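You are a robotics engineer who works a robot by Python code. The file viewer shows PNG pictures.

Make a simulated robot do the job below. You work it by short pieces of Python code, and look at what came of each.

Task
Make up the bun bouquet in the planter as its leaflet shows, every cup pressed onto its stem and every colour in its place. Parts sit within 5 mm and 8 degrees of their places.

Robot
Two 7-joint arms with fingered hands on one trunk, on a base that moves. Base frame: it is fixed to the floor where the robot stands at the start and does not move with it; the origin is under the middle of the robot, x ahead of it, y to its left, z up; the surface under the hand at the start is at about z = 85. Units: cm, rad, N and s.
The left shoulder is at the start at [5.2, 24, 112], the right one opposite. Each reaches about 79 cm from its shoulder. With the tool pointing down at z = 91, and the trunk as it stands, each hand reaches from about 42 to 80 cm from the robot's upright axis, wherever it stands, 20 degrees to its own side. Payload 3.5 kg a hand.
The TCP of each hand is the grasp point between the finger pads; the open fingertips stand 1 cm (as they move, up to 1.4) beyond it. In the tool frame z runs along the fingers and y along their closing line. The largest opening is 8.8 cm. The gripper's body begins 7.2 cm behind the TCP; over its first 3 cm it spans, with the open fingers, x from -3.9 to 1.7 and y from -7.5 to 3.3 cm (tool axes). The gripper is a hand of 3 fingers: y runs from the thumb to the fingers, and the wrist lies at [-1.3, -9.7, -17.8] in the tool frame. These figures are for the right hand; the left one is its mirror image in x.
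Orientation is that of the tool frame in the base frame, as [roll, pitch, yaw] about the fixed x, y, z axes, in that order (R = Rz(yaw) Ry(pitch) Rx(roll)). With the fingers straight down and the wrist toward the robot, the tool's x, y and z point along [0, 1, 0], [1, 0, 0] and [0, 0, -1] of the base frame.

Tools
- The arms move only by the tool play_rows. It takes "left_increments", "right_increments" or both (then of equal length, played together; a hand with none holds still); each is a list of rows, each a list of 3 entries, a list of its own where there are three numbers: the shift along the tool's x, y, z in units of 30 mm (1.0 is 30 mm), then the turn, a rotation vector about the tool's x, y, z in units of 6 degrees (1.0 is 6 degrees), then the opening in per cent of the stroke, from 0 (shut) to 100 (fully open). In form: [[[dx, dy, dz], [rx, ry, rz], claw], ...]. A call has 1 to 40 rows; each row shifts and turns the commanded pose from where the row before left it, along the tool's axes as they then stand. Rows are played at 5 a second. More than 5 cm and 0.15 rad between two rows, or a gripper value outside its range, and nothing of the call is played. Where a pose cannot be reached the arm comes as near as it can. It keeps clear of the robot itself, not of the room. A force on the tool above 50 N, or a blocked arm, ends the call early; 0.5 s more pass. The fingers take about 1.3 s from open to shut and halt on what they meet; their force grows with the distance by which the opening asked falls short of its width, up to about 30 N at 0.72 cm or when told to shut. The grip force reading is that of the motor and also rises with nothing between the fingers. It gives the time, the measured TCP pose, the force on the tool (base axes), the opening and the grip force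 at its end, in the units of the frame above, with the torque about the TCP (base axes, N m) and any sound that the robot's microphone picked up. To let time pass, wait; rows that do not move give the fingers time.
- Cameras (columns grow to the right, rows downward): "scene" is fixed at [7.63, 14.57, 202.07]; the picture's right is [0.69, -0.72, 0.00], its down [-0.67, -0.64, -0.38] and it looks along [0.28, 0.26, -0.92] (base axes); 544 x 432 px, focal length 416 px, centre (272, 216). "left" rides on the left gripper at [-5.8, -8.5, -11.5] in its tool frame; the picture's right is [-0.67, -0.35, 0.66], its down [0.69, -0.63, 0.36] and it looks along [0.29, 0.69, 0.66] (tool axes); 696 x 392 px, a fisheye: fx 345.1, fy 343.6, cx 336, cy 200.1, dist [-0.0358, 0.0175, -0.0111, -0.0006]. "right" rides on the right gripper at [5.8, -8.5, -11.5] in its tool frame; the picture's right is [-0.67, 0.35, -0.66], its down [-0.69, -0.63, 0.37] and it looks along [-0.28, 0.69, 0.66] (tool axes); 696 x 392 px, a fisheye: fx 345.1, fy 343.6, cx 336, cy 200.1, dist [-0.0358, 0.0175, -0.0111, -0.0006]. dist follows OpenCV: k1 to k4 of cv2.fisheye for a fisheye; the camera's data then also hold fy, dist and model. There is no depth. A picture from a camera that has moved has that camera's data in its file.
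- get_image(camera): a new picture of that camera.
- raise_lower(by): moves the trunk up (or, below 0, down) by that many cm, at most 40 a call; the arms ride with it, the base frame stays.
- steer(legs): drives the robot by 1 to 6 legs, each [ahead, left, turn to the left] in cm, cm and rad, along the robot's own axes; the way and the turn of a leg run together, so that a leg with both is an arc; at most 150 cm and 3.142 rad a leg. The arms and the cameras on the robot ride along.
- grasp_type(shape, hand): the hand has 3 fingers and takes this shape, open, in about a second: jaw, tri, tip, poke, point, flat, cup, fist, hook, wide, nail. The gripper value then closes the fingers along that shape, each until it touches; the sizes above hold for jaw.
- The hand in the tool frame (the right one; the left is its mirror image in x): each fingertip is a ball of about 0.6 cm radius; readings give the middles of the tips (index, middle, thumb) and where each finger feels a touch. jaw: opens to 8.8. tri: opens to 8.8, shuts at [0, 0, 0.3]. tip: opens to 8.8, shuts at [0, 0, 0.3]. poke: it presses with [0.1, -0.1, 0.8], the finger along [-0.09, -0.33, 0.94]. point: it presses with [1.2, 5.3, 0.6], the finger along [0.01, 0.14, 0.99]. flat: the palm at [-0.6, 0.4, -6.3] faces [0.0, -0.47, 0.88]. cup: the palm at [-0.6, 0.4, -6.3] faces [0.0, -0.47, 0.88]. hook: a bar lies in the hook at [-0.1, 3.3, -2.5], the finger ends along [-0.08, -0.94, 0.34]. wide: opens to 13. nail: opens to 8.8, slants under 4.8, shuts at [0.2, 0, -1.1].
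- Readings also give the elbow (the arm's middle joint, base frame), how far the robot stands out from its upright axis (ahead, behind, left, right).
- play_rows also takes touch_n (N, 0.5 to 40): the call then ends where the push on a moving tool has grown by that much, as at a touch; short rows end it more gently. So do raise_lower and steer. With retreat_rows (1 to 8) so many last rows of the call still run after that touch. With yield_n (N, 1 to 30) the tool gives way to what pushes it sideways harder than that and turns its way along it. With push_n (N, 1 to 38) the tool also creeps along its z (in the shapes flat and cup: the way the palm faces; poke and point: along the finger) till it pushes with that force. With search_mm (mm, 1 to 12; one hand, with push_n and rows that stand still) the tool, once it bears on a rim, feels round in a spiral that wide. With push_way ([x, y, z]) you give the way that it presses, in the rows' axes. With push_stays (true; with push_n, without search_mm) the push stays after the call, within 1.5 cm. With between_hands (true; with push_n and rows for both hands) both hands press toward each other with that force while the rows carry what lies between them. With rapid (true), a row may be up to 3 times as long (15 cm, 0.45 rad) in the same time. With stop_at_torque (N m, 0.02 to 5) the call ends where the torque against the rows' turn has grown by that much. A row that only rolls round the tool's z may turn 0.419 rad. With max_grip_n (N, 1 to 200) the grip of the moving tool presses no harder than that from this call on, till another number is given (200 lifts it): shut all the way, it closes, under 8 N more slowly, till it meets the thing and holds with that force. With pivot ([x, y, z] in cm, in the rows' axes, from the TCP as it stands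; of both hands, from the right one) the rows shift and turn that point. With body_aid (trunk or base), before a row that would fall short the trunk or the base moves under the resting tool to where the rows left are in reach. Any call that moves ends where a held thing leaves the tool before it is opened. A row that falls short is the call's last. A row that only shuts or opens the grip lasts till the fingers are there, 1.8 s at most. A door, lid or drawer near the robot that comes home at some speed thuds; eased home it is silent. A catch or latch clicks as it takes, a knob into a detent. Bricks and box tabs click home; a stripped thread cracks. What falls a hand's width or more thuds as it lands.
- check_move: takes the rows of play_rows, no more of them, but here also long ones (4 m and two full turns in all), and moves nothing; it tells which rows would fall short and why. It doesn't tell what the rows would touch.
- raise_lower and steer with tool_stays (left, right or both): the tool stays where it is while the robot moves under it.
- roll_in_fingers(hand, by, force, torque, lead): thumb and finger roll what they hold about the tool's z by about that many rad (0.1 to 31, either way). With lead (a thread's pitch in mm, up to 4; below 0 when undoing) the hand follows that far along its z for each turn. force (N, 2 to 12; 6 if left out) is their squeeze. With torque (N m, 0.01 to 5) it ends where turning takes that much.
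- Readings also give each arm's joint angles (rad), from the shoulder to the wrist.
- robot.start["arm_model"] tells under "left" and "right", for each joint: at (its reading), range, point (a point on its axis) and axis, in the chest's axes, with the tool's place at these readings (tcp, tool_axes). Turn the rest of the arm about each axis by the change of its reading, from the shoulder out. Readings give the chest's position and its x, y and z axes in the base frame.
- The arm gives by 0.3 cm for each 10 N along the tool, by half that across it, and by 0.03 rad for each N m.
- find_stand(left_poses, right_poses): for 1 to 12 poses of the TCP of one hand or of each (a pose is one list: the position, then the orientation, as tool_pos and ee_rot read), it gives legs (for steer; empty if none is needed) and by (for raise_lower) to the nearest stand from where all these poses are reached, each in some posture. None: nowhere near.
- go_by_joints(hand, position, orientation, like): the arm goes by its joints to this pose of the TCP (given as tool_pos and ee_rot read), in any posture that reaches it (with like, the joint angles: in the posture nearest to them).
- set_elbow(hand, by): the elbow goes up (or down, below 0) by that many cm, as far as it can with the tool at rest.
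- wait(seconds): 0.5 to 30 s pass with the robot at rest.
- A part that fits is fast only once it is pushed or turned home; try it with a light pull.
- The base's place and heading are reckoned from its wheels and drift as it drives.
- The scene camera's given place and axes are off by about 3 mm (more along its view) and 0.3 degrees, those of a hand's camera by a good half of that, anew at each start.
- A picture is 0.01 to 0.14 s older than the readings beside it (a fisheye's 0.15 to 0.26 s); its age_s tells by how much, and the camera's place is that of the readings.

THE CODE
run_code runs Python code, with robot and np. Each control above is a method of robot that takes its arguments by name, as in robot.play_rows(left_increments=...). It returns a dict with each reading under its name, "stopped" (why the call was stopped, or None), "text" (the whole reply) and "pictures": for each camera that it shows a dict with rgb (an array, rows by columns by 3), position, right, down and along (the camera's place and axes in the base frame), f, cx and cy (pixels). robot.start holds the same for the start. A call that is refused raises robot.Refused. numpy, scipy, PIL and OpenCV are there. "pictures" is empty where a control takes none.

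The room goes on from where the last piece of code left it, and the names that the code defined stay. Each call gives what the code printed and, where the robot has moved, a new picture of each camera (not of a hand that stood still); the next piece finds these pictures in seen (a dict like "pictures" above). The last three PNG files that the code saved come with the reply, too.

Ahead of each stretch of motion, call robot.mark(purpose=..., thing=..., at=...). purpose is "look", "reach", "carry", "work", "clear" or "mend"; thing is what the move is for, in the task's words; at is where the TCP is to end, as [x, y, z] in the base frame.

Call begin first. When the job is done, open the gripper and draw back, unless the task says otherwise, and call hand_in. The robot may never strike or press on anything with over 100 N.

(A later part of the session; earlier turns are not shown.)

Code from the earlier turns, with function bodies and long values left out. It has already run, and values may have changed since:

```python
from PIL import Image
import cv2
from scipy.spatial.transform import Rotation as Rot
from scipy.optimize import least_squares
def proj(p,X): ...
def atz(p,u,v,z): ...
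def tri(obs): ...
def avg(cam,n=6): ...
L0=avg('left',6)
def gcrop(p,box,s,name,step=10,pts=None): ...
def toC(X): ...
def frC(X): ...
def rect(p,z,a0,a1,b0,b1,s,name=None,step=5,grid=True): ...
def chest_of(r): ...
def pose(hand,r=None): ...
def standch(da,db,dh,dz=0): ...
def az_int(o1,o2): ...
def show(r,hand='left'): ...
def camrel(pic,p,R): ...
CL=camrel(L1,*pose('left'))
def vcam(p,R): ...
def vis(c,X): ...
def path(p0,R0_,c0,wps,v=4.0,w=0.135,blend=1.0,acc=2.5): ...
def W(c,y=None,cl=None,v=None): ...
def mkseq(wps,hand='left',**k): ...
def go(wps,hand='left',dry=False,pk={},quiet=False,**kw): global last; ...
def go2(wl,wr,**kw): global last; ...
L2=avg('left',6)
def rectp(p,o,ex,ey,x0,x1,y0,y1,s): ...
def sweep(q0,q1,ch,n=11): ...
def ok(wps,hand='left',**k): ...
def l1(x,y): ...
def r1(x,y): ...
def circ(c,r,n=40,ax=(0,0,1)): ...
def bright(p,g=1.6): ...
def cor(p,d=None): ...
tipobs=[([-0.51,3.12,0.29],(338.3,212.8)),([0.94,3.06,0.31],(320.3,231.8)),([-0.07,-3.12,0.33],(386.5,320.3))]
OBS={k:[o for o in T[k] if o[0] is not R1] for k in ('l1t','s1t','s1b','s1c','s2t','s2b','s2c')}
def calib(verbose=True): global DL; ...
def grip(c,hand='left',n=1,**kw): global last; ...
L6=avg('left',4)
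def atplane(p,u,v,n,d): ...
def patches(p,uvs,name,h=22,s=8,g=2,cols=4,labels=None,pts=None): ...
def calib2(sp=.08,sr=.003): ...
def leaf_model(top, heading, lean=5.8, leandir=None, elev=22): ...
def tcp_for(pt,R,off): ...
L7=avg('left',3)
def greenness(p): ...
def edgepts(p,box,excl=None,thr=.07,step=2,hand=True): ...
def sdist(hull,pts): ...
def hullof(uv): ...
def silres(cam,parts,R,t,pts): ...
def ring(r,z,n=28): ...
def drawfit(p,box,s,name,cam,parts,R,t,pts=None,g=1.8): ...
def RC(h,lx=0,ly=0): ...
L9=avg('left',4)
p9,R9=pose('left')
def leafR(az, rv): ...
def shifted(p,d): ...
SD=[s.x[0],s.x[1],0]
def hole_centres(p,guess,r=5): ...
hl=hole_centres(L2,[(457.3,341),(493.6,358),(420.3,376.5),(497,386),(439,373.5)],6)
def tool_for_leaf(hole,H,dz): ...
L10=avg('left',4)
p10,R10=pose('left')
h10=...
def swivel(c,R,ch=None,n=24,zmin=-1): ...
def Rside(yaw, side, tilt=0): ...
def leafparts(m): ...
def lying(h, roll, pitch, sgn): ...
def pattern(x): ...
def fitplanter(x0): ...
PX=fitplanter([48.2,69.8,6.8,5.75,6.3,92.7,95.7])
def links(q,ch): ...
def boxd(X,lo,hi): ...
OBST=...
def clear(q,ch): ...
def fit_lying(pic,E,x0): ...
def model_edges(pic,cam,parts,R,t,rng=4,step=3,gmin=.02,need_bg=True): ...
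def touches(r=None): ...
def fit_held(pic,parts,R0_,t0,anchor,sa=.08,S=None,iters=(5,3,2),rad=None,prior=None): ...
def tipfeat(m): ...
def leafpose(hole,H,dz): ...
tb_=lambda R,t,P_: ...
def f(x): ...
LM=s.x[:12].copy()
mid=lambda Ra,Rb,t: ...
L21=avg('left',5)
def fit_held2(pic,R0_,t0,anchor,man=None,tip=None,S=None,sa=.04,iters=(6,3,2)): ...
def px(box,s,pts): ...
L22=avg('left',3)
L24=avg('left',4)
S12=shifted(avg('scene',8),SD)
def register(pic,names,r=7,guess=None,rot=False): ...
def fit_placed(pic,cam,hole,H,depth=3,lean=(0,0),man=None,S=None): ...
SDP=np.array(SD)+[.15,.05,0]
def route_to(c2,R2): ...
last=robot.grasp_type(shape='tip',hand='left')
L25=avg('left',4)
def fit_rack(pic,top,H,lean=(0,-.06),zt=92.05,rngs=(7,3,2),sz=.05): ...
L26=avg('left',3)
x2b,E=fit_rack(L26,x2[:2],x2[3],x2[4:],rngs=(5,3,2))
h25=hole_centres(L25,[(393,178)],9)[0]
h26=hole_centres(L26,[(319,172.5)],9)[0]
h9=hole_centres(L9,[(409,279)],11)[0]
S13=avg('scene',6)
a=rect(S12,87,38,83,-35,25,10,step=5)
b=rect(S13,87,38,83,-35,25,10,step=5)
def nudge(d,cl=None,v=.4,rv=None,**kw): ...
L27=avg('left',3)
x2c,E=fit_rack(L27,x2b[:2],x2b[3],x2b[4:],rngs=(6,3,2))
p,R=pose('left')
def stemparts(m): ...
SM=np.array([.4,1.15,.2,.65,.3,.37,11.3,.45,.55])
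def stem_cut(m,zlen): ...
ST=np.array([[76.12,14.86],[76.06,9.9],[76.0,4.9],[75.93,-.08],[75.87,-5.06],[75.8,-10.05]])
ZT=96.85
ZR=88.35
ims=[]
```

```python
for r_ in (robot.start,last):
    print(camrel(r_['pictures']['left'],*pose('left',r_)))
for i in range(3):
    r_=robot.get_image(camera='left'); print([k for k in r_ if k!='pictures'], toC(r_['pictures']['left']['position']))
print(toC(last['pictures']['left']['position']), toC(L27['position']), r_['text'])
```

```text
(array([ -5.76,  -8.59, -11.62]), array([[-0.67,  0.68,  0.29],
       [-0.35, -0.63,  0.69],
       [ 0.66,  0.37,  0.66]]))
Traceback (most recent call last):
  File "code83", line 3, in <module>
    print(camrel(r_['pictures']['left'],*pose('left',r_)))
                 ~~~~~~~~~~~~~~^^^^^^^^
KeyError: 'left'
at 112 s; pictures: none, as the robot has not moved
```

```python
print(last['pictures'].keys(), seen.keys())
for i in range(3):
    r_=robot.get_image(camera='left'); print([k for k in r_ if k!='pictures'], r_['pictures']['left']['position'],r_['pictures']['left']['along'])
print(r_['text']); print(last['left_tool_pos'],last['left_ee_rot'],L27['position'])
if 'left' in seen: print(camrel(seen['left'],*pose('left')))
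print(camrel(L27,*pose('left')))
print(camrel(L0,*pose('left',robot.start)), camrel(L9,p9,R9), camrel(L10,p10,R10))
```

```text
dict_keys([]) dict_keys(['scene', 'right', 'left'])
['stopped', 'text', 'taken'] [ 74.67  19.45 101.23] [-0.54  0.58 -0.61]
['stopped', 'text', 'taken'] [ 74.67  19.45 101.23] [-0.54  0.58 -0.61]
['stopped', 'text', 'taken'] [ 74.67  19.45 101.23] [-0.54  0.58 -0.61]
taken
[65.26, 25.82, 90.77] [-3.139, -0.161, -2.903] [ 74.67  19.45 101.23]
(array([ -5.86,  -8.44, -11.53]), array([[-0.67,  0.68,  0.29],
       [-0.35, -0.63,  0.69],
       [ 0.66,  0.37,  0.66]]))
(array([ -5.86,  -8.44, -11.53]), array([[-0.67,  0.68,  0.29],
       [-0.35, -0.63,  0.69],
       [ 0.66,  0.37,  0.66]]))
(array([ -5.76,  -8.59, -11.62]), array([[-0.67,  0.68,  0.29],
       [-0.35, -0.63,  0.69],
       [ 0.66,  0.37,  0.66]])) (array([ -5.63,  -8.52, -11.5 ]), array([[-0.67,  0.68,  0.29],
       [-0.35, -0.63,  0.69],
       [ 0.66,  0.37,  0.66]])) (array([ -5.72,  -8.46, -11.54]), array([[-0.67,  0.69,  0.28],
       [-0.35, -0.63,  0.69],
       [ 0.66,  0.37,  0.66]]))
at 112 s; pictures: none, as the robot has not moved
```

```python
CL=(np.array([-5.77,-8.50,-11.55]),Rot.from_matrix([camrel(L0,*pose('left',robot.start))[1],camrel(L9,p9,R9)[1],camrel(L10,p10,R10)[1],camrel(L27,*pose('left'))[1],CL[1]]).mean().as_matrix())
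TOOLCAM=vcam(np.zeros(3),np.eye(3))
def tool_of(pic):
    pic=pic.get('raw',pic); Rt_=np.stack([pic['right'],pic['down'],pic['along']],1)@CL[1].T; U,_,Vt=np.linalg.svd(Rt_); Rt_=U@Vt; return np.array(pic['position'])-Rt_@CL[0],Rt_
tipobs+=[([0.02,1.54,0.38],(343,240.3)),([-0.48,2.2,0.37],(345.3,224.3)),([-0.52,4.94,0.12],(324.8,189.7))]
h22=hole_centres(L22,[(389,299),(284,161),(319,158.5)],8); h24=hole_centres(L24,[(349,188),(326,258.5),(439,270.5),(407.5,216)],7); h21=hole_centres(L21,[(337,343)],7)
PO=[(L10,dict(zip(['B','BR','FR','BL','lR','lF','lL','C'],h10))),(L2,dict(zip(['B','BR','BL','lR','C'],hl))),(L22,dict(zip(['BR','FL','lL'],h22))),(L24,dict(zip(['lL','FR','B','C'],h24))),(L21,dict(BR=h21[0]))]
h27=hole_centres(L27,[(329.5,167.5)],9)[0]
OBS.update(hA=[(L9,*h9),(L25,*h25),(L26,*h26),(L27,*h27),(L7,370,269)],hB=[(L25,460,264.3),(L26,382.5,269.8),(L27,398.3,264.3)],
 t4=[(L25,525,212.3),(L26,358.7,184.5),(L27,401,164.5)],b3=[(L25,516.5,192.5),(L26,448.5,177.5)],b1=[(L6,539,178.5),(L7,418.5,166),(L9,450,189.5)])
def calib3(sp=.08,sr=.003):
    names=list(OBS); pics=[]
    for p in [o[0] for k in names for o in OBS[k]]+[p for p,_ in PO]:
        if not any(p is q for q in pics): pics.append(p)
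    idx=lambda p:[i for i,q in enumerate(pics) if q is p][0]
    X0=np.array([tri(OBS[k])[0] for k in names]); n=len(pics); iz=[names.index(k) for k in ('hA','hB','b3','b1','s1b','s2b')]; it=[names.index(k) for k in ('t4','s1t','s2t')]
    def f(x):
        d=x[:6]; E=x[6:6+6*n].reshape(-1,6); X=x[6+6*n:-7].reshape(-1,3); r=[d[:3]/.2,d[3:]/.004,(E/np.r_[[sp]*3,[sr]*3]).ravel()]
        for t,uv in tipobs: r.append((proj(cor(TOOLCAM,d),t)-uv)/1.5)
        cs=[cor(p,d+e) for p,e in zip(pics,E)]; H=pattern(x[-7:])
        for k,Xk in zip(names,X):
            for p,u,v in OBS[k]: r.append((proj(cs[idx(p)],Xk)-(u,v))/.8)
        for p,o in PO:
            for k,uv in o.items(): r.append((proj(cs[idx(p)],frC(H[k]))-uv)/.4)
        r.append((X[iz,2]-X[iz,2].mean())/.03); r.append((X[it,2]-X[it,2].mean())/.03)
        return np.concatenate(r)
    s=least_squares(f,np.r_[np.zeros(6),np.zeros(6*n),X0.ravel(),PX],loss='soft_l1',x_scale=np.r_[([.1]*3+[.003]*3)*(n+1),[.1]*(X0.size+7)],max_nfev=25)
    print('DL tool',CL[1]@s.x[:3],np.degrees(s.x[3:6]),'cost',s.cost,'tips',s.fun[6+6*n:6+6*n+2*len(tipobs)]*1.5)
    for p,e in zip(pics,s.x[6:6+6*n].reshape(-1,6)):
        M=np.stack([p['right'],p['down'],p['along']],1); print([k for k,v in globals().items() if v is p and k[0]=='L'],toC(M@e[:3]),np.degrees(toC(M@e[3:])))
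    out={k:toC(X) for k,X in zip(names,s.x[6+6*n:-7].reshape(-1,3))}; print(out,s.x[-7:])
    return s.x[:6],out,s.x[-7:],{id(p):e for p,e in zip(pics,s.x[6:6+6*n].reshape(-1,6))}
DLn,FX,PXn,EP=calib3()
```

```text
DL tool [-0.01  0.05  0.15] [-0.08 -0.01  0.19] cost 39.99331756694407 tips [ 0.01 -1.2  -0.26 -0.3   0.15 -0.27  0.81  0.9   0.39  0.6  -0.51 -1.47]
['L1'] [0.01 0.01 0.01] [ 0.02 -0.01  0.05]
['L3'] [ 0.02 -0.06 -0.01] [-0.12 -0.1  -0.05]
['L4'] [-0.03  0.04  0.03] [0.08 0.05 0.03]
['L9'] [ 0.04 -0.   -0.03] [-0.02 -0.04 -0.04]
['L25'] [-0.1   0.01  0.01] [0.01 0.05 0.03]
['L26'] [ 0.19 -0.01 -0.08] [0.   0.03 0.05]
['L27'] [-0.04  0.   -0.  ] [ 0.03 -0.   -0.06]
['L7'] [-0.04  0.    0.03] [0.03 0.03 0.05]
['L6'] [ 0.02 -0.02 -0.  ] [-0.03 -0.04 -0.02]
['L10'] [-0.04 -0.01  0.04] [-0.01  0.06  0.07]
['L2'] [ 0.02 -0.01 -0.  ] [-0.04 -0.02 -0.01]
['L22'] [ 0.06 -0.01  0.08] [ 0.12  0.07 -0.1 ]
['L24'] [-0.01  0.06 -0.16] [-0.16  0.11  0.04]
['L21'] [-0.01  0.01  0.01] [0.02 0.   0.01]
{'l1t': array([69.74, 13.7 , 92.1 ]), 's1t': array([75.52, 15.12, 96.88]), 's1b': array([75.54, 15.13, 88.28]), 's1c': array([75.52, 15.1 , 95.57]), 's2t': array([75.51, 10.18, 96.88]), 's2b': array([75.51, 10.14, 88.28]), 's2c': array([75.52, 10.18, 95.65]), 'hA': array([70.82, 13.54, 88.27]), 'hB': array([70.7 ,  4.65, 88.27]), 't4': array([76.1 ,  0.07, 96.89]), 'b3': array([76.14,  4.97, 88.27]), 'b1': array([76.22, 14.93, 88.27])} [48.24 69.62  7.19  5.72  6.33 92.95 95.98]
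at 112 s; pictures: none, as the robot has not moved
```

```python
DL=DLn.copy(); TC=cor(TOOLCAM); PX=PXn.copy(); HOLE=pattern(PX); ZR=88.27; ZT=96.88
for pp in (L26,L27):
    pt,Rt_=tool_of(pp); e=EP[id(pp)]; M=np.stack([pp['right'],pp['down'],pp['along']],1)
    xx,E=fit_rack(pp,(70.3,4.6),178.5,(0,-.07),zt=92.05,rngs=(8,4,2))
    print('fit',Rt_.T@(frC(xx[:3])-RC(*xx[3:])[:,2]*1.75-pt),'hole',Rt_.T@(frC(FX['hB']+[-.05-.14,0,2.0])-pt-M@e[:3]))
```

```text
top [70.13  4.89 92.05] heading 179.2 lean [-1.16 -3.21] n 42 rms 0.56
fit [0.36 0.16 0.27] hole [ 0.27 -0.04  0.21]
top [70.33  4.74 92.05] heading 177.6 lean [ 0.92 -2.43] n 43 rms 0.68
fit [-0.38 -0.13  0.37] hole [-0.53 -0.25  0.38]
at 112 s; pictures: none, as the robot has not moved
```

```python
nudge((-.36,-.14,.07),22,v=.3)
L28=avg('left',3); pt,Rt_=tool_of(L28)
xx,E=fit_rack(L28,(70.3,4.7),178.5,(0,-.06),rngs=(8,4,2)); print(Rt_.T@(frC(xx[:3])-RC(*xx[3:])[:,2]*1.75-pt))
drawfit(L28,(280,210,440,340),6,'b.png',cor(L28),leafparts(LM),RC(*xx[3:]),frC(xx[:3]),np.vstack([E,proj(TC,[0,0,.3])]))
```

```text
t 113.4 stopped: None | C [70.29  4.76 90.62] yaw 86.2 z [-0.16  0.01 -0.99] F [0.03 0.1  0.4 ] T [-0.01  0.   -0.03] open 1.68 grip 0.1
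   q [ 1.2   0.06  0.73  0.56 -0.16 -2.38  2.58] elbow [ 44.63   5.85 110.93] tips [[-0.01, 1.42, 0.36], [0.67, -0.34, -4.08], [-0.04, -1.71, 0.37]]
   > left joints allow a turn about the tool's z of: [3.316, 0.0]
top [70.35  4.64 92.05] heading 178.0 lean [-0.24 -3.06] n 41 rms 0.63
[-0.12 -0.05  0.29]
at 113 s; pictures: scene, left, b.png
```

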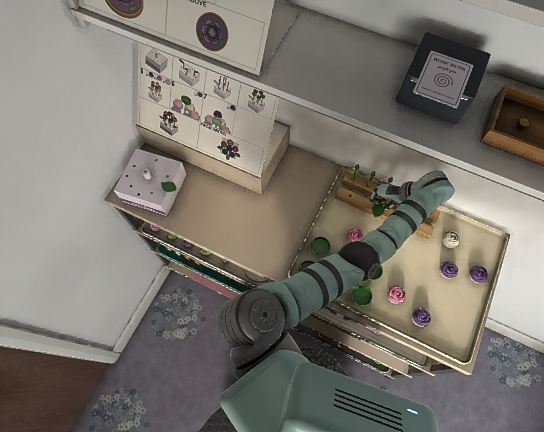

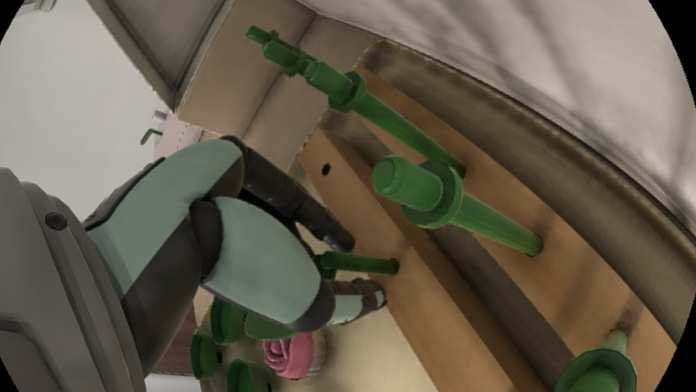

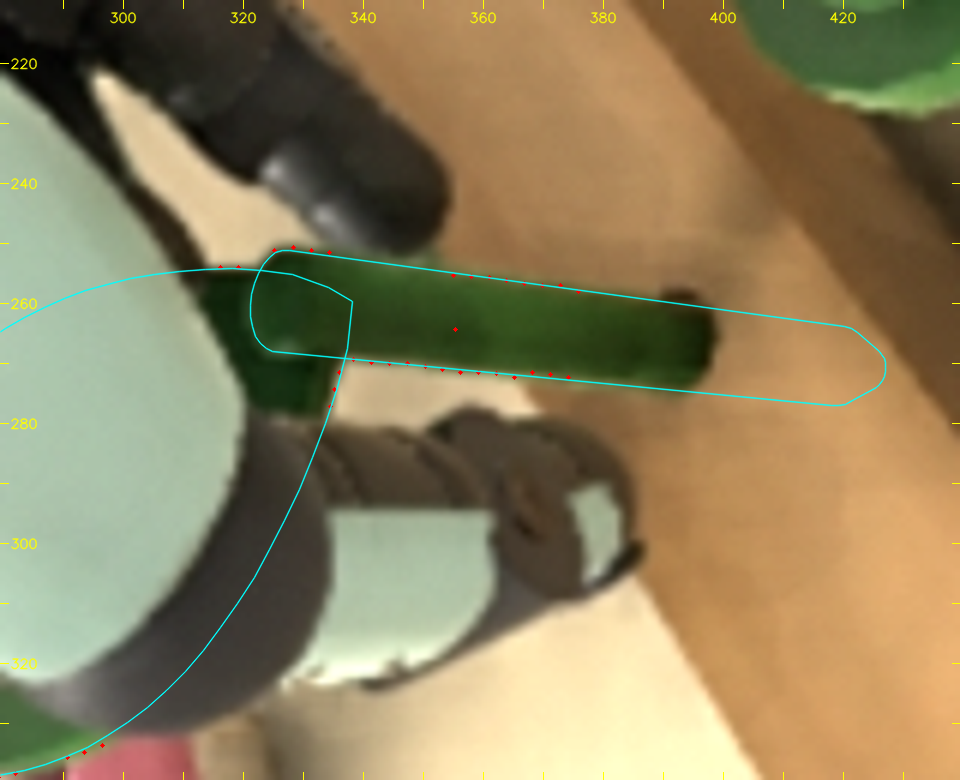

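```python
grip(0,max_grip_n=5)
L29=avg('left',2)
drawfit(L29,(220,210,440,360),5,'b.png',cor(L29),leafparts(LM),RC(*xx[3:]),frC(xx[:3]),None)
```

```text
t 114.7 stopped: None | C [70.26  4.72 90.63] yaw 86.1 z [-0.16  0.01 -0.99] F [-0.38  0.12 -0.4 ] T [-0.01 -0.04 -0.03] open 0.25 grip 3.2
   q [ 1.2   0.06  0.73  0.56 -0.17 -2.38  2.58] elbow [ 44.63   5.85 110.93] tips [[-0.08, 0.75, 0.31], [0.76, -0.31, -4.45], [-0.04, -0.91, 0.29]]
   > left_touch: [[-0.15, 0.26, 0.23], -, [-0.14, -0.44, 0.22]]
   > left joints allow a turn about the tool's z of: [3.316, 0.0]
at 115 s; pictures: scene, left, b.png
```

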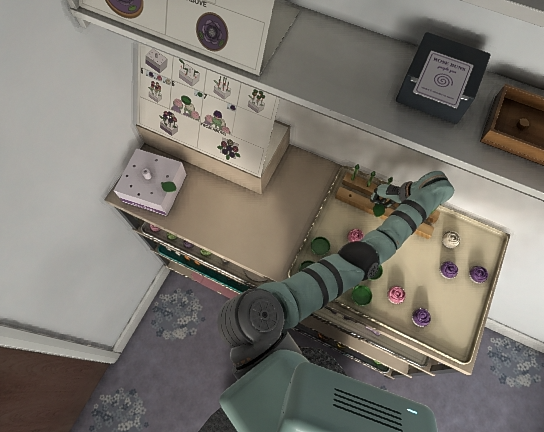

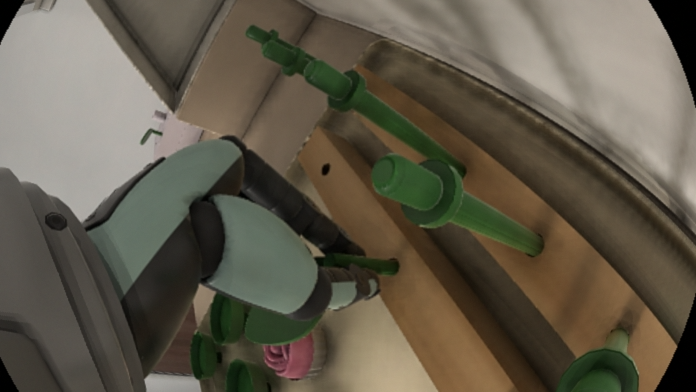

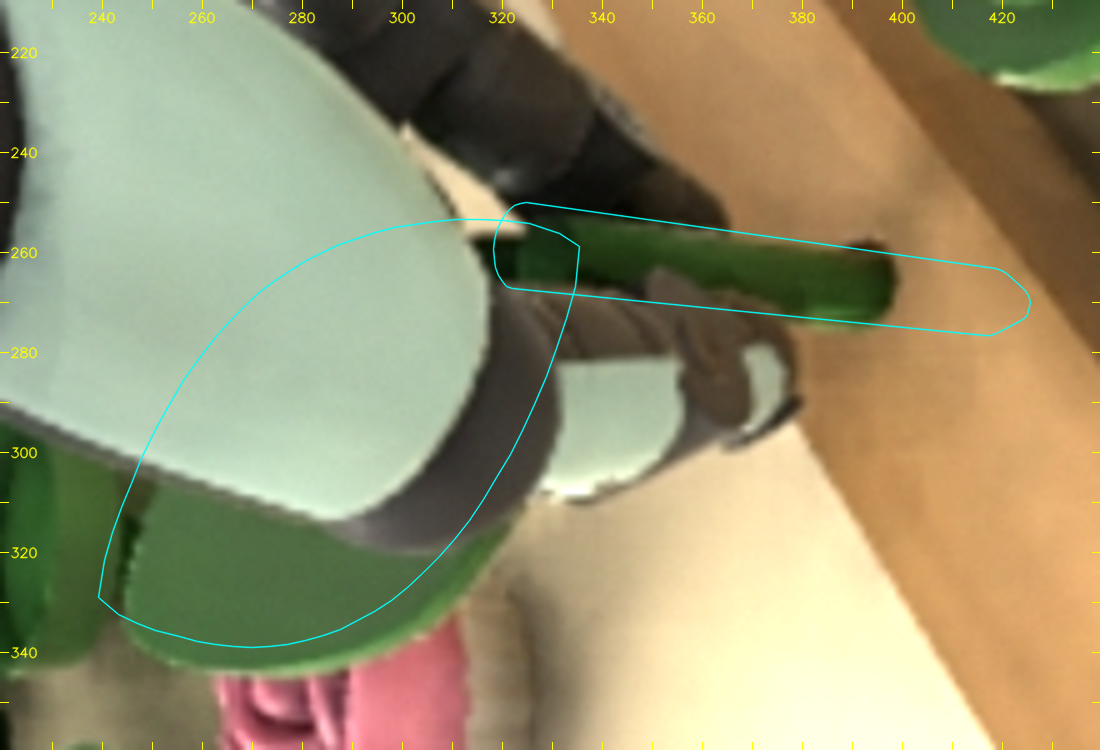

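```python
robot.mark(purpose='carry',thing='second leaf to the left leaf hole of the planter',at=list(map(float,frC((45.5,75.4,94.2)))))
c=toC(pose('left')[0])
go([(c+[-.25,0,4.2],None,0,.7)],touch_n=2.5)
L30=avg('left',3); pt,Rt_=tool_of(L29)
Rh=Rt_.T@RC(*xx[3:]); th=Rt_.T@(frC(xx[:3])-pt); anchor=np.mean(touches(),0); print(anchor)
Rh,th,E,_=fit_held2(L30,Rh,th,anchor,iters=(10,6,3,2))
drawfit(L30,(220,210,460,370),5,'b.png',TC,leafparts(LM),Rh,th,E)
```

```text
t 117.4 stopped: None | C [70.1   4.67 94.79] yaw 86.1 z [-0.16  0.01 -0.99] F [0.22 0.03 0.8 ] T [ 0.01 -0.01  0.  ] open 0.31 grip 3.2
   q [ 1.22  0.01  0.79  0.72 -0.18 -2.52  2.56] elbow [ 43.65   4.55 111.28] tips [[-0.12, 0.79, 0.49], [0.74, -0.26, -4.46], [0.04, -0.94, 0.22]]
   > left_touch: [[-0.22, 0.36, 0.23], -, [-0.24, -0.36, 0.15]]
   > left joints allow a turn about the tool's z of: [3.491, -0.175]
[-0.23  0.    0.19]
n 66 0 rms 1.10 anchor [ 0.09 -0.13 -1.94] scene off [-0.  0.  0.]
top [ 0.1  -0.1  -1.73] foot [-1.37 -0.16  4.76] | world foot [70.68  4.47 89.87] down [ 0.06 -0.01 -1.  ] heading 182.6
at 117 s; pictures: scene, left, b.png
```

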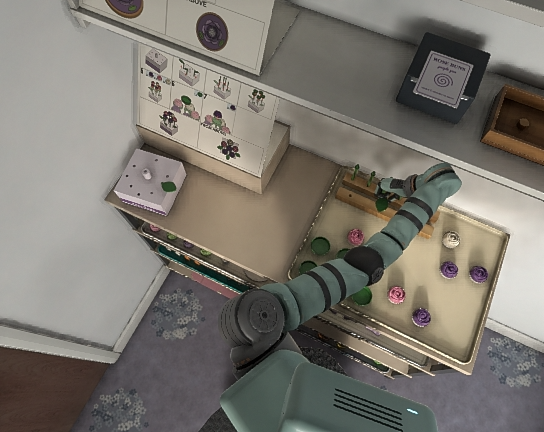

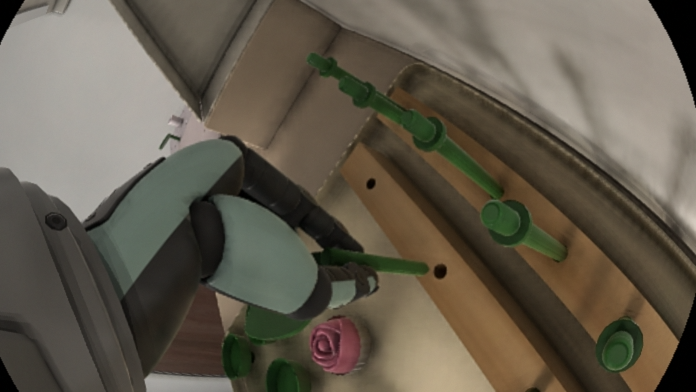

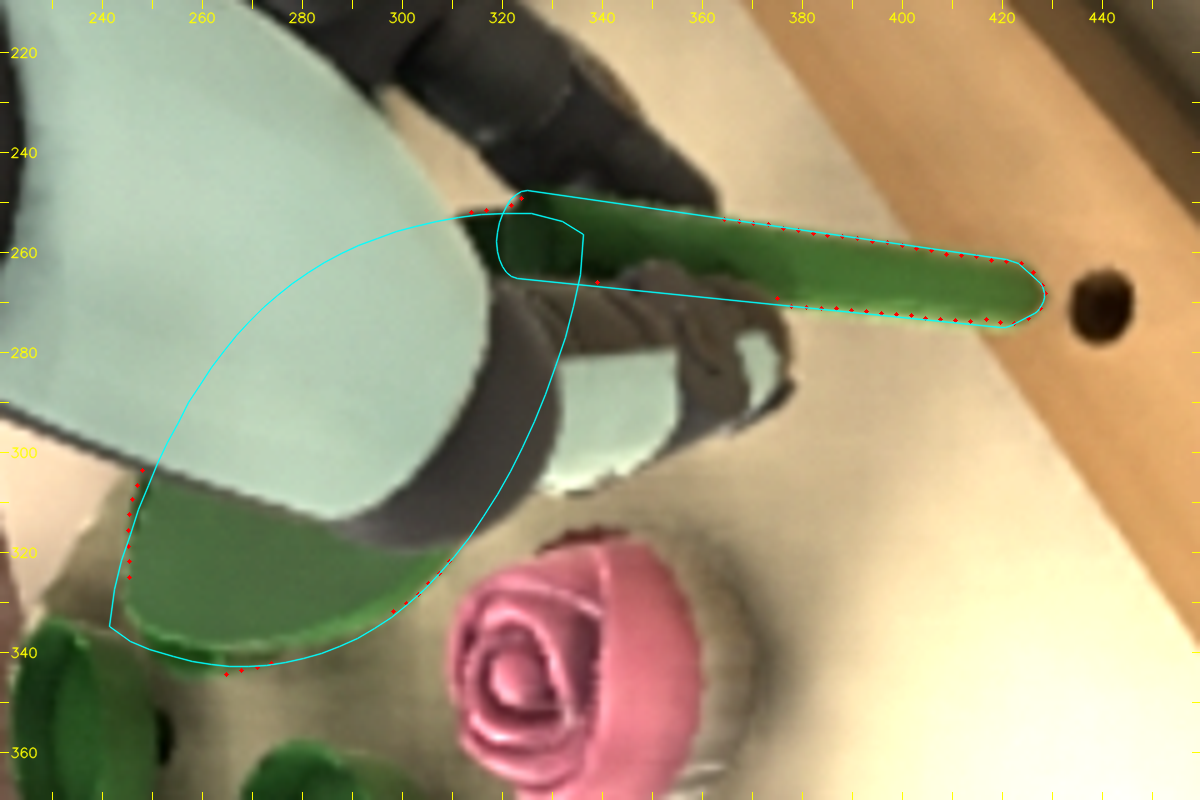

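```python
HELD=dict(R=Rh,t=th); cI,RI=leafpose(HOLE['lL'],115.2,0); print(cI,toC(RI[:,2]),toC(RI[:,1]))
R_now=pose('left')[1]; c=toC(pose('left')[0])
w=[(c+[-2,2,5],R_now,0,2.5),((54,36,104),mid(R_now,RI,.25),0,3.5),((45.5,68,104.5),mid(R_now,RI,.9),0,3),(cI+[0,0,5],RI,0,2),(cI+[0,0,2],RI,0,1.2)]
print(ok(w+[(cI-[0,0,3.9],RI,0,3)],blend=1.5))
go(w,pk=dict(blend=1.5))
print(clear(np.array(last['left_joint angles']),chest_of(last)))
L31=avg('left',4); anchor=np.mean(touches(),0); print(anchor)
Rh,th,E,_=fit_held2(L31,Rh,th,anchor,iters=(8,5,3,2))
drawfit(L31,(220,130,560,392),4,'b.png',TC,leafparts(LM),Rh,th,np.vstack([E]+[proj(cor(L31),circ(frC(v),.43,12)) for v in HOLE.values()]),g=1.5)
```

```text
[45.56 75.65 97.9 ] [-0.06  0.21 -0.98] [0.95 0.32 0.01]
(True, 33)
t 119.4 stopped: stopped in row 9 (left hand): the held thing left the tool; the commanded pose is now the measured one | C [ 62.96  18.14 101.33] yaw 79.2 z [-0.16  0.02 -0.99] F [-0.18 -0.57  0.4 ] T [0.01 0.01 0.03] open 0.0 grip 5.2
   q [ 0.9  -0.06  0.67  1.67 -0.03 -2.84  2.03] elbow [ 39.21   7.3  102.6 ] tips [[-0.11, 0.33, 0.29], [0.69, -0.26, -4.17], [0.04, -0.36, 0.39]]
   > left joints allow a turn about the tool's z of: [5.061, -1.047]
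   > heard: thud
   > stopped in row 9 (left hand): the held thing left the tool; the commanded pose is now the measured one
9.9 elbow-cups
numpy/_core/fromnumeric.py:3860: RuntimeWarning: Mean of empty slice.
  return _methods._mean(a, axis=axis, dtype=dtype,
numpy/_core/_methods.py:144: RuntimeWarning: invalid value encountered in scalar divide
  ret = ret.dtype.type(ret / rcount)
nan
Traceback (most recent call last):
  File "code90", line 9, in <module>
    Rh,th,E,_=fit_held2(L31,Rh,th,anchor,iters=(8,5,3,2))
              ~~~~~~~~~^^^^^^^^^^^^^^^^^^^^^^^^^^^^^^^^^^
  File "code71", line 13, in fit_held2
    s=least_squares(f,np.zeros(9),loss='soft_l1' if rng else 'linear',x_scale=[.1]*3+[.03]*3+[.1]*3); R_=Rot.from_rotvec(s.x[3:6]).as_matrix()@R_; t_=t_+s.x[:3]
ValueError: Residuals are not finite in the initial point.
at 119 s; pictures: scene, left
```

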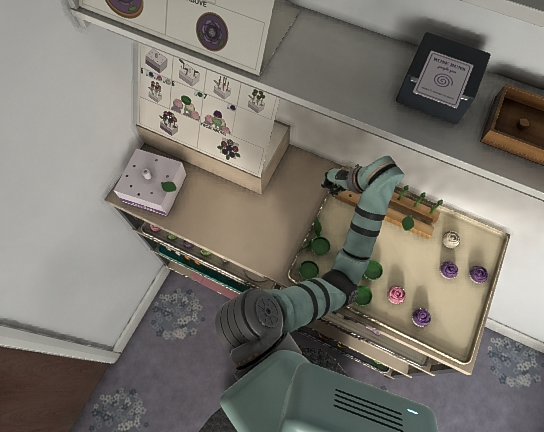

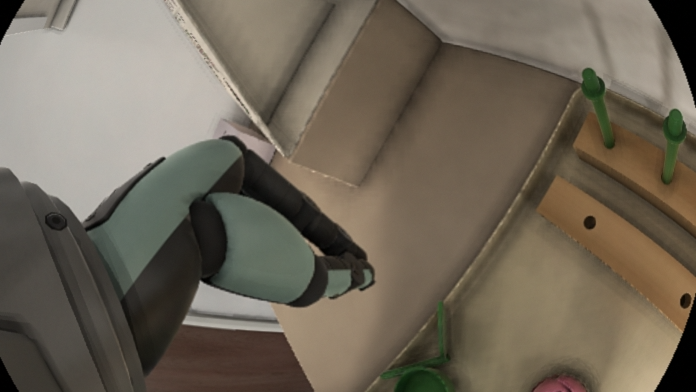

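```python
L31=avg('left',5); S14=shifted(avg('scene',8),SD)
gcrop(bright(L31,2),(360,280,500,392),9,'a.png')
gcrop(bright(S14,1.5),(285,205,355,285),13,'b.png')
a=rect(S12,87,38,83,-10,30,14,step=5);b=rect(S14,87,38,83,-10,30,14,step=5)
Image.fromarray(np.hstack([a,b])).save('c.png')
```

```text
at 119 s; pictures: a.png, b.png, c.png
```

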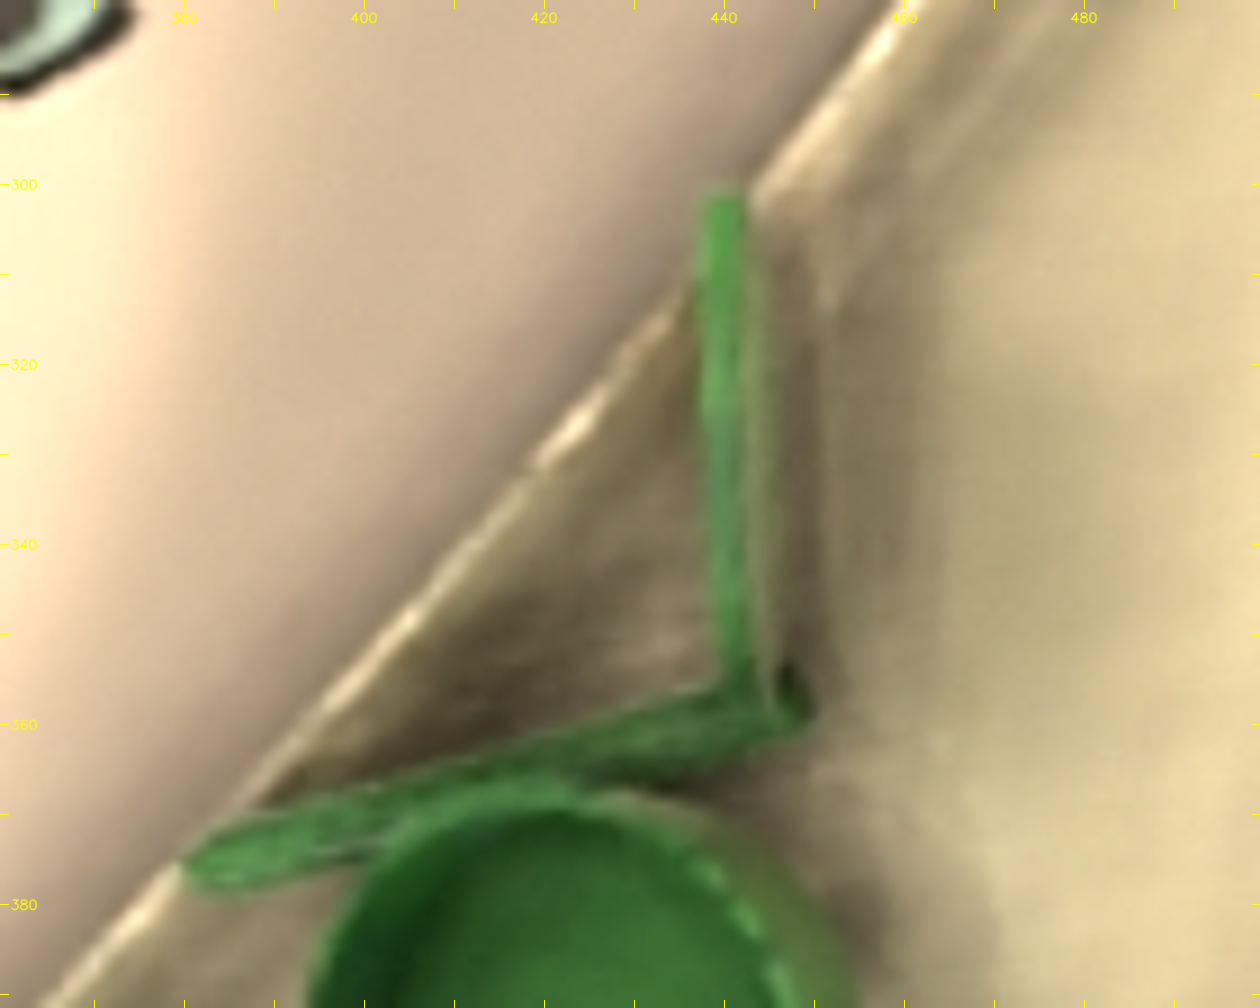

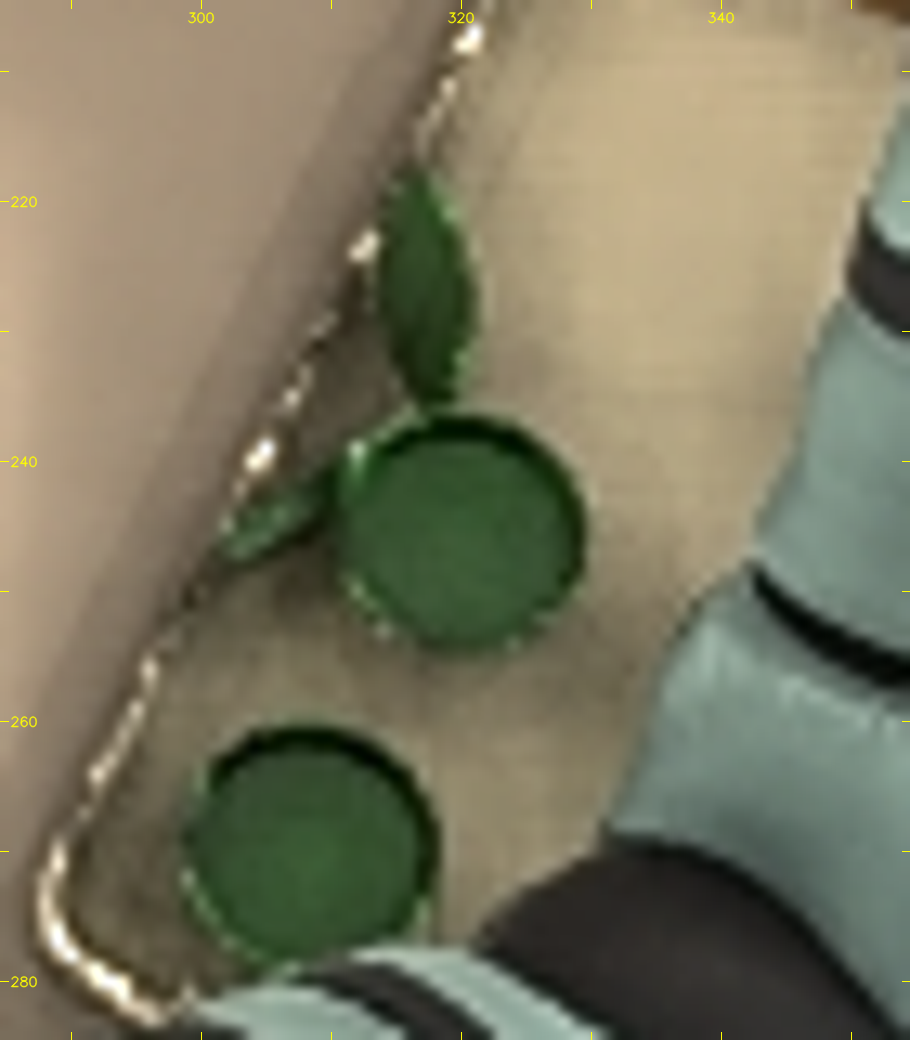

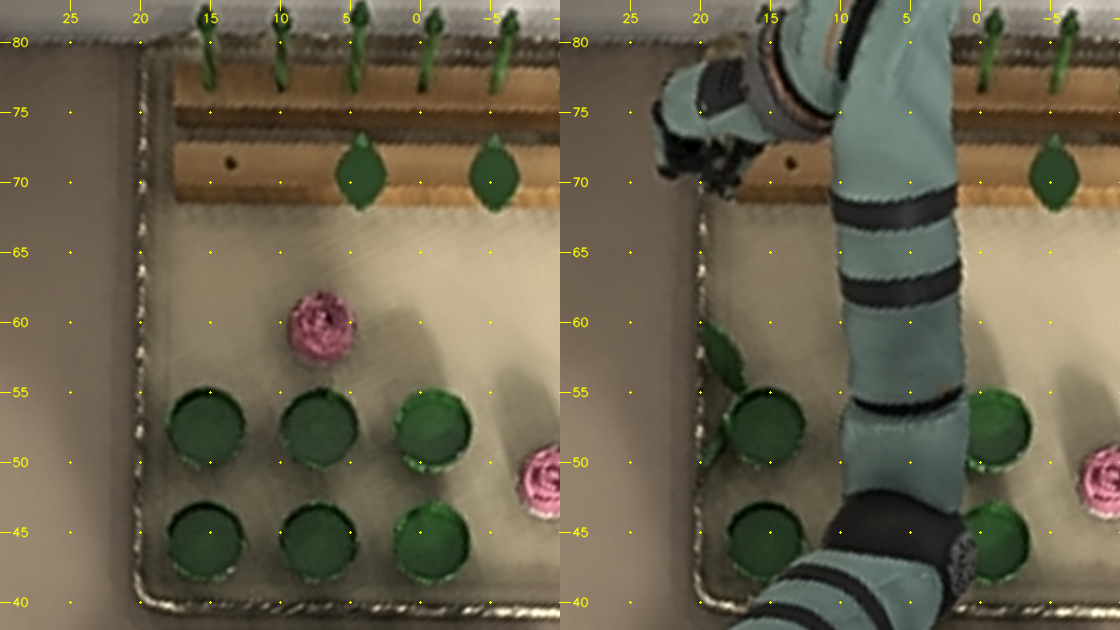

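```python
import inspect, time
Lx=avg('left',6); Sx=avg('scene',6)
Image.fromarray(bright(Lx,1.4)['rgb'] if isinstance(bright(Lx,1.4),dict) else bright(Lx,1.4)).resize((1392,784),Image.BICUBIC).save('a.png')
Image.fromarray(Sx['rgb']).resize((1360,1080),Image.BICUBIC).save('b.png')
gcrop(bright(Lx,1.6),(340,270,500,392),7,'c.png')
print(LM)
```

```text
[ 5.93  0.36  1.73  0.76 -0.39 -0.15  1.02  0.36  6.65  0.3   0.46  0.54]
at 119 s; pictures: a.png, b.png, c.png
```

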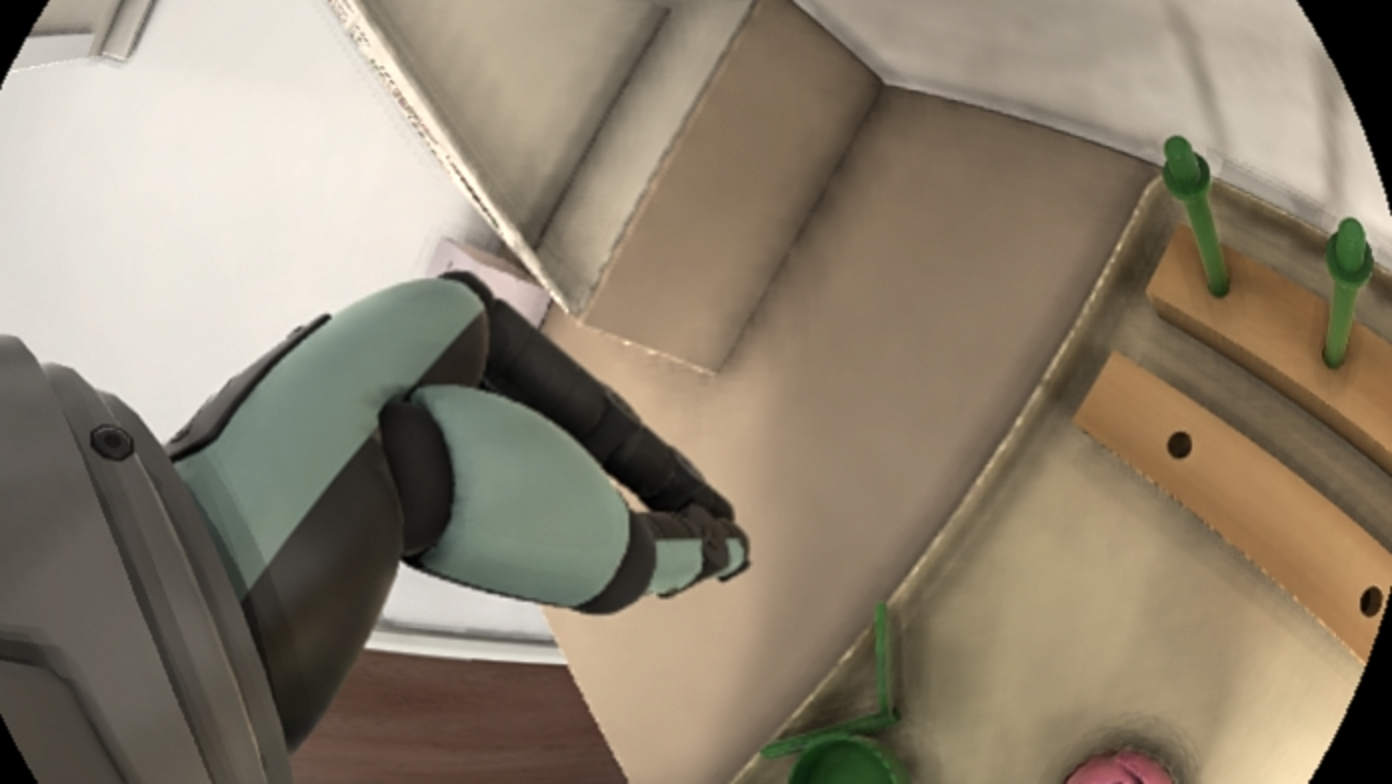

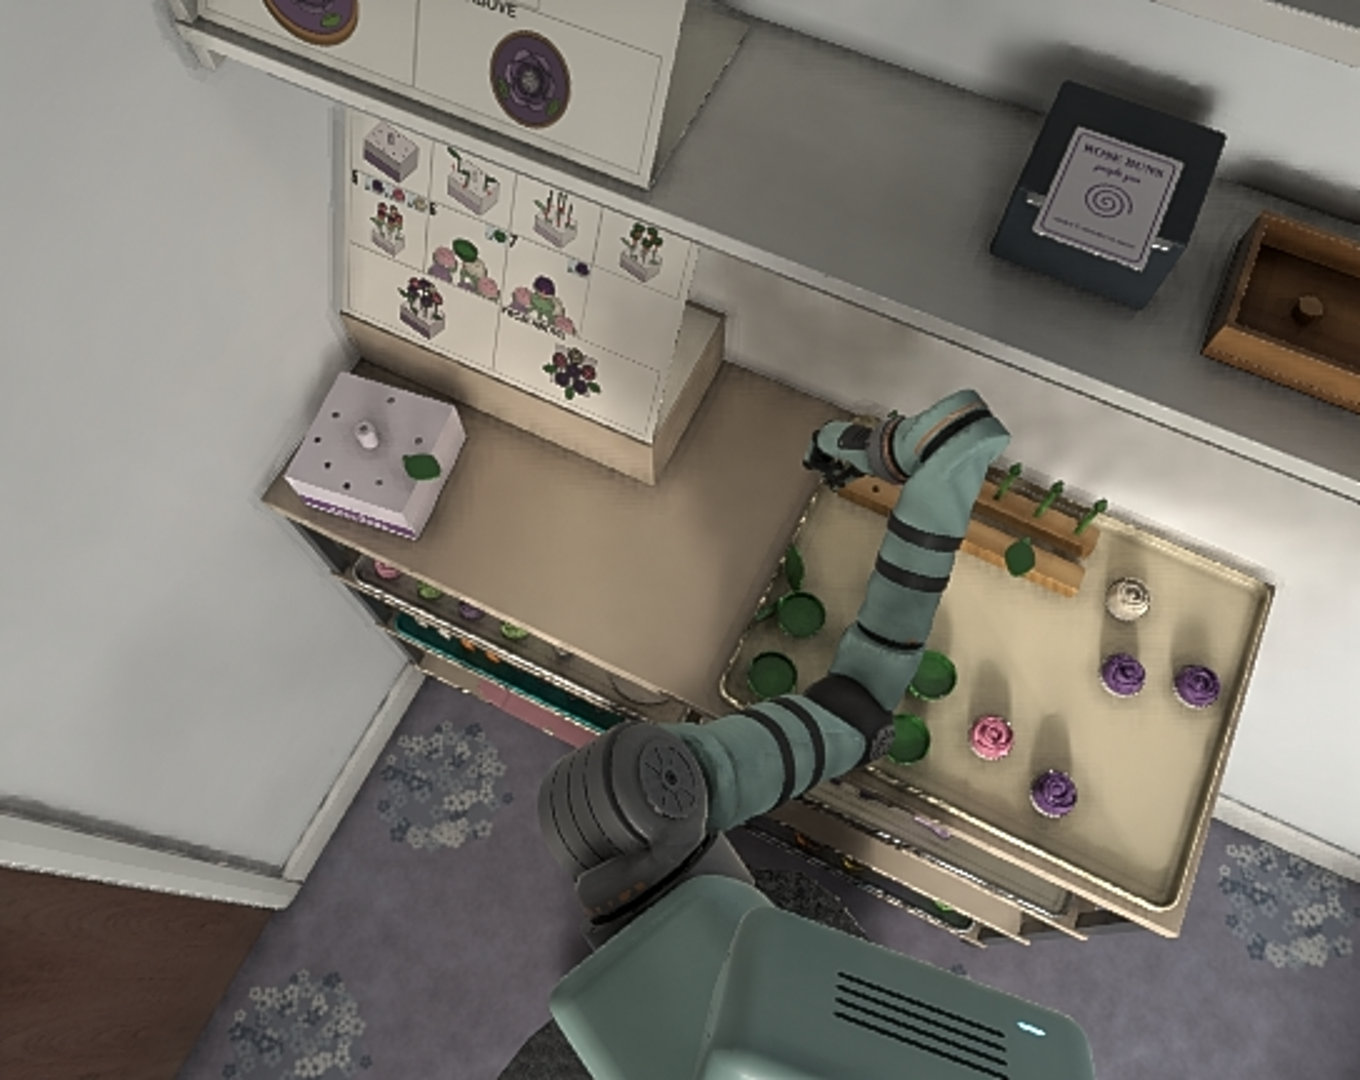

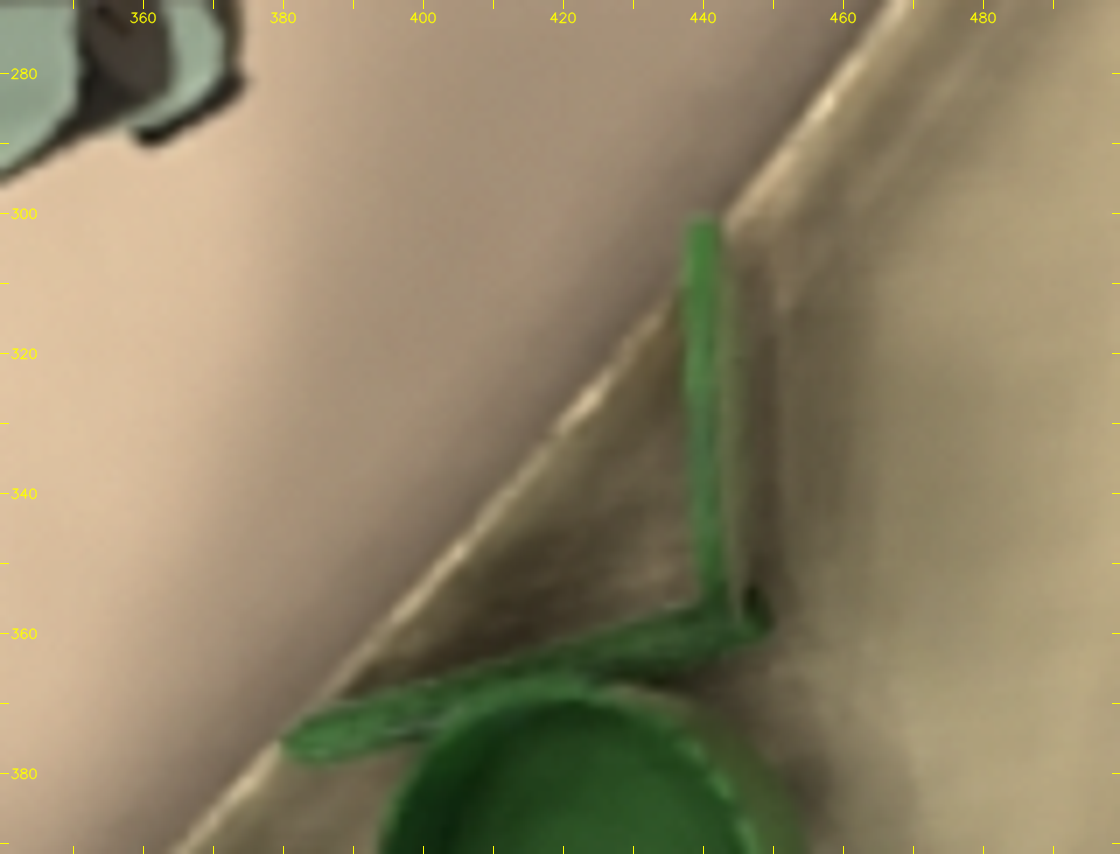

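```python
Sx=avg('scene',12)
gcrop(bright(Sx,1.5),(290,205,345,265),16,'a.png',step=5)
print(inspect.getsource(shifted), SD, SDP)
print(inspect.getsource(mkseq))
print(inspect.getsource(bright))
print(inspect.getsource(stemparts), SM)
print(OBST)
print(HOLE)
print(robot.start['text'] if 'text' in robot.start else robot.start.keys())
```

```text
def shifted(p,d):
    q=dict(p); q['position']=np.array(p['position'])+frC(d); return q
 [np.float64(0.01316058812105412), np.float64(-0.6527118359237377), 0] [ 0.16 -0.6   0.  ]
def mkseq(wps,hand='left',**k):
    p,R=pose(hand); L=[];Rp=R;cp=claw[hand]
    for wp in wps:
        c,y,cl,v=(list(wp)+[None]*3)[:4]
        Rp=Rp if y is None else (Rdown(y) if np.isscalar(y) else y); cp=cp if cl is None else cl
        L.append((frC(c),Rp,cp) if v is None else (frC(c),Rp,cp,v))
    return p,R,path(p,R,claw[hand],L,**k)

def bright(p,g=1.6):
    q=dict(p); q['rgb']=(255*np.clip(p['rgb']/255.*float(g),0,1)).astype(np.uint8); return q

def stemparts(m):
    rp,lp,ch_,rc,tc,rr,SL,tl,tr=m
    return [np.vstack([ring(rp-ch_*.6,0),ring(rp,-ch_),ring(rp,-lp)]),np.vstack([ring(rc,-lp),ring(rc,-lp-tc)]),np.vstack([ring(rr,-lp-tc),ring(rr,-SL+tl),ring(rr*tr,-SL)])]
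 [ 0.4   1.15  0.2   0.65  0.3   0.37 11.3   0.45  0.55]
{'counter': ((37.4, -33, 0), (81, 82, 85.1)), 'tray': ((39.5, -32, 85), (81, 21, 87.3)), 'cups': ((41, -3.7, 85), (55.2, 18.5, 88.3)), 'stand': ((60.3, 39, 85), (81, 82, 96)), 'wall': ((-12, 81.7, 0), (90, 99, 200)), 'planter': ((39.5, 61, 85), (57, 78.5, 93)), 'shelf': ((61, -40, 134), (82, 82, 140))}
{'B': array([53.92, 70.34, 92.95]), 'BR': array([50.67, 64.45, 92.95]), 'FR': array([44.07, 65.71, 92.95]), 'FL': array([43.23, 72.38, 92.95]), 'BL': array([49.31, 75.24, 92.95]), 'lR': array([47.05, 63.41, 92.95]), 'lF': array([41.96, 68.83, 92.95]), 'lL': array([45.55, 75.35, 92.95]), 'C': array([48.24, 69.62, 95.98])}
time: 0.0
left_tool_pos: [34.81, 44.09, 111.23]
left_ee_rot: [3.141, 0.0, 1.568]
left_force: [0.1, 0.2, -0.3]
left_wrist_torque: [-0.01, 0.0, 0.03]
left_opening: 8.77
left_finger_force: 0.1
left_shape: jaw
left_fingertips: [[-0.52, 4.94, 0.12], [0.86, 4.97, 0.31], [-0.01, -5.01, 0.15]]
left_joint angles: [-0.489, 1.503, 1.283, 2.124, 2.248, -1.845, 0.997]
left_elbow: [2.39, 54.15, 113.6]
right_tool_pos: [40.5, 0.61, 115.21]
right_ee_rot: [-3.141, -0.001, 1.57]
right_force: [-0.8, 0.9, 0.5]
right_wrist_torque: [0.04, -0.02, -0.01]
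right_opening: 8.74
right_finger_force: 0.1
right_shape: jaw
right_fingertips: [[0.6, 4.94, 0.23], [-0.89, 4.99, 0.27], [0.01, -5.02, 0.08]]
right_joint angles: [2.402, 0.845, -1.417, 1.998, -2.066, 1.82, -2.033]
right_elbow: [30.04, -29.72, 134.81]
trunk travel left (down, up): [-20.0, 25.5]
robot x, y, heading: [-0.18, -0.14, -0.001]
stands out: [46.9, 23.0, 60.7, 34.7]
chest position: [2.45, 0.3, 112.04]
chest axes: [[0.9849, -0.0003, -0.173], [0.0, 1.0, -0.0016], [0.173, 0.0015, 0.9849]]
at 119 s; pictures: a.png
```

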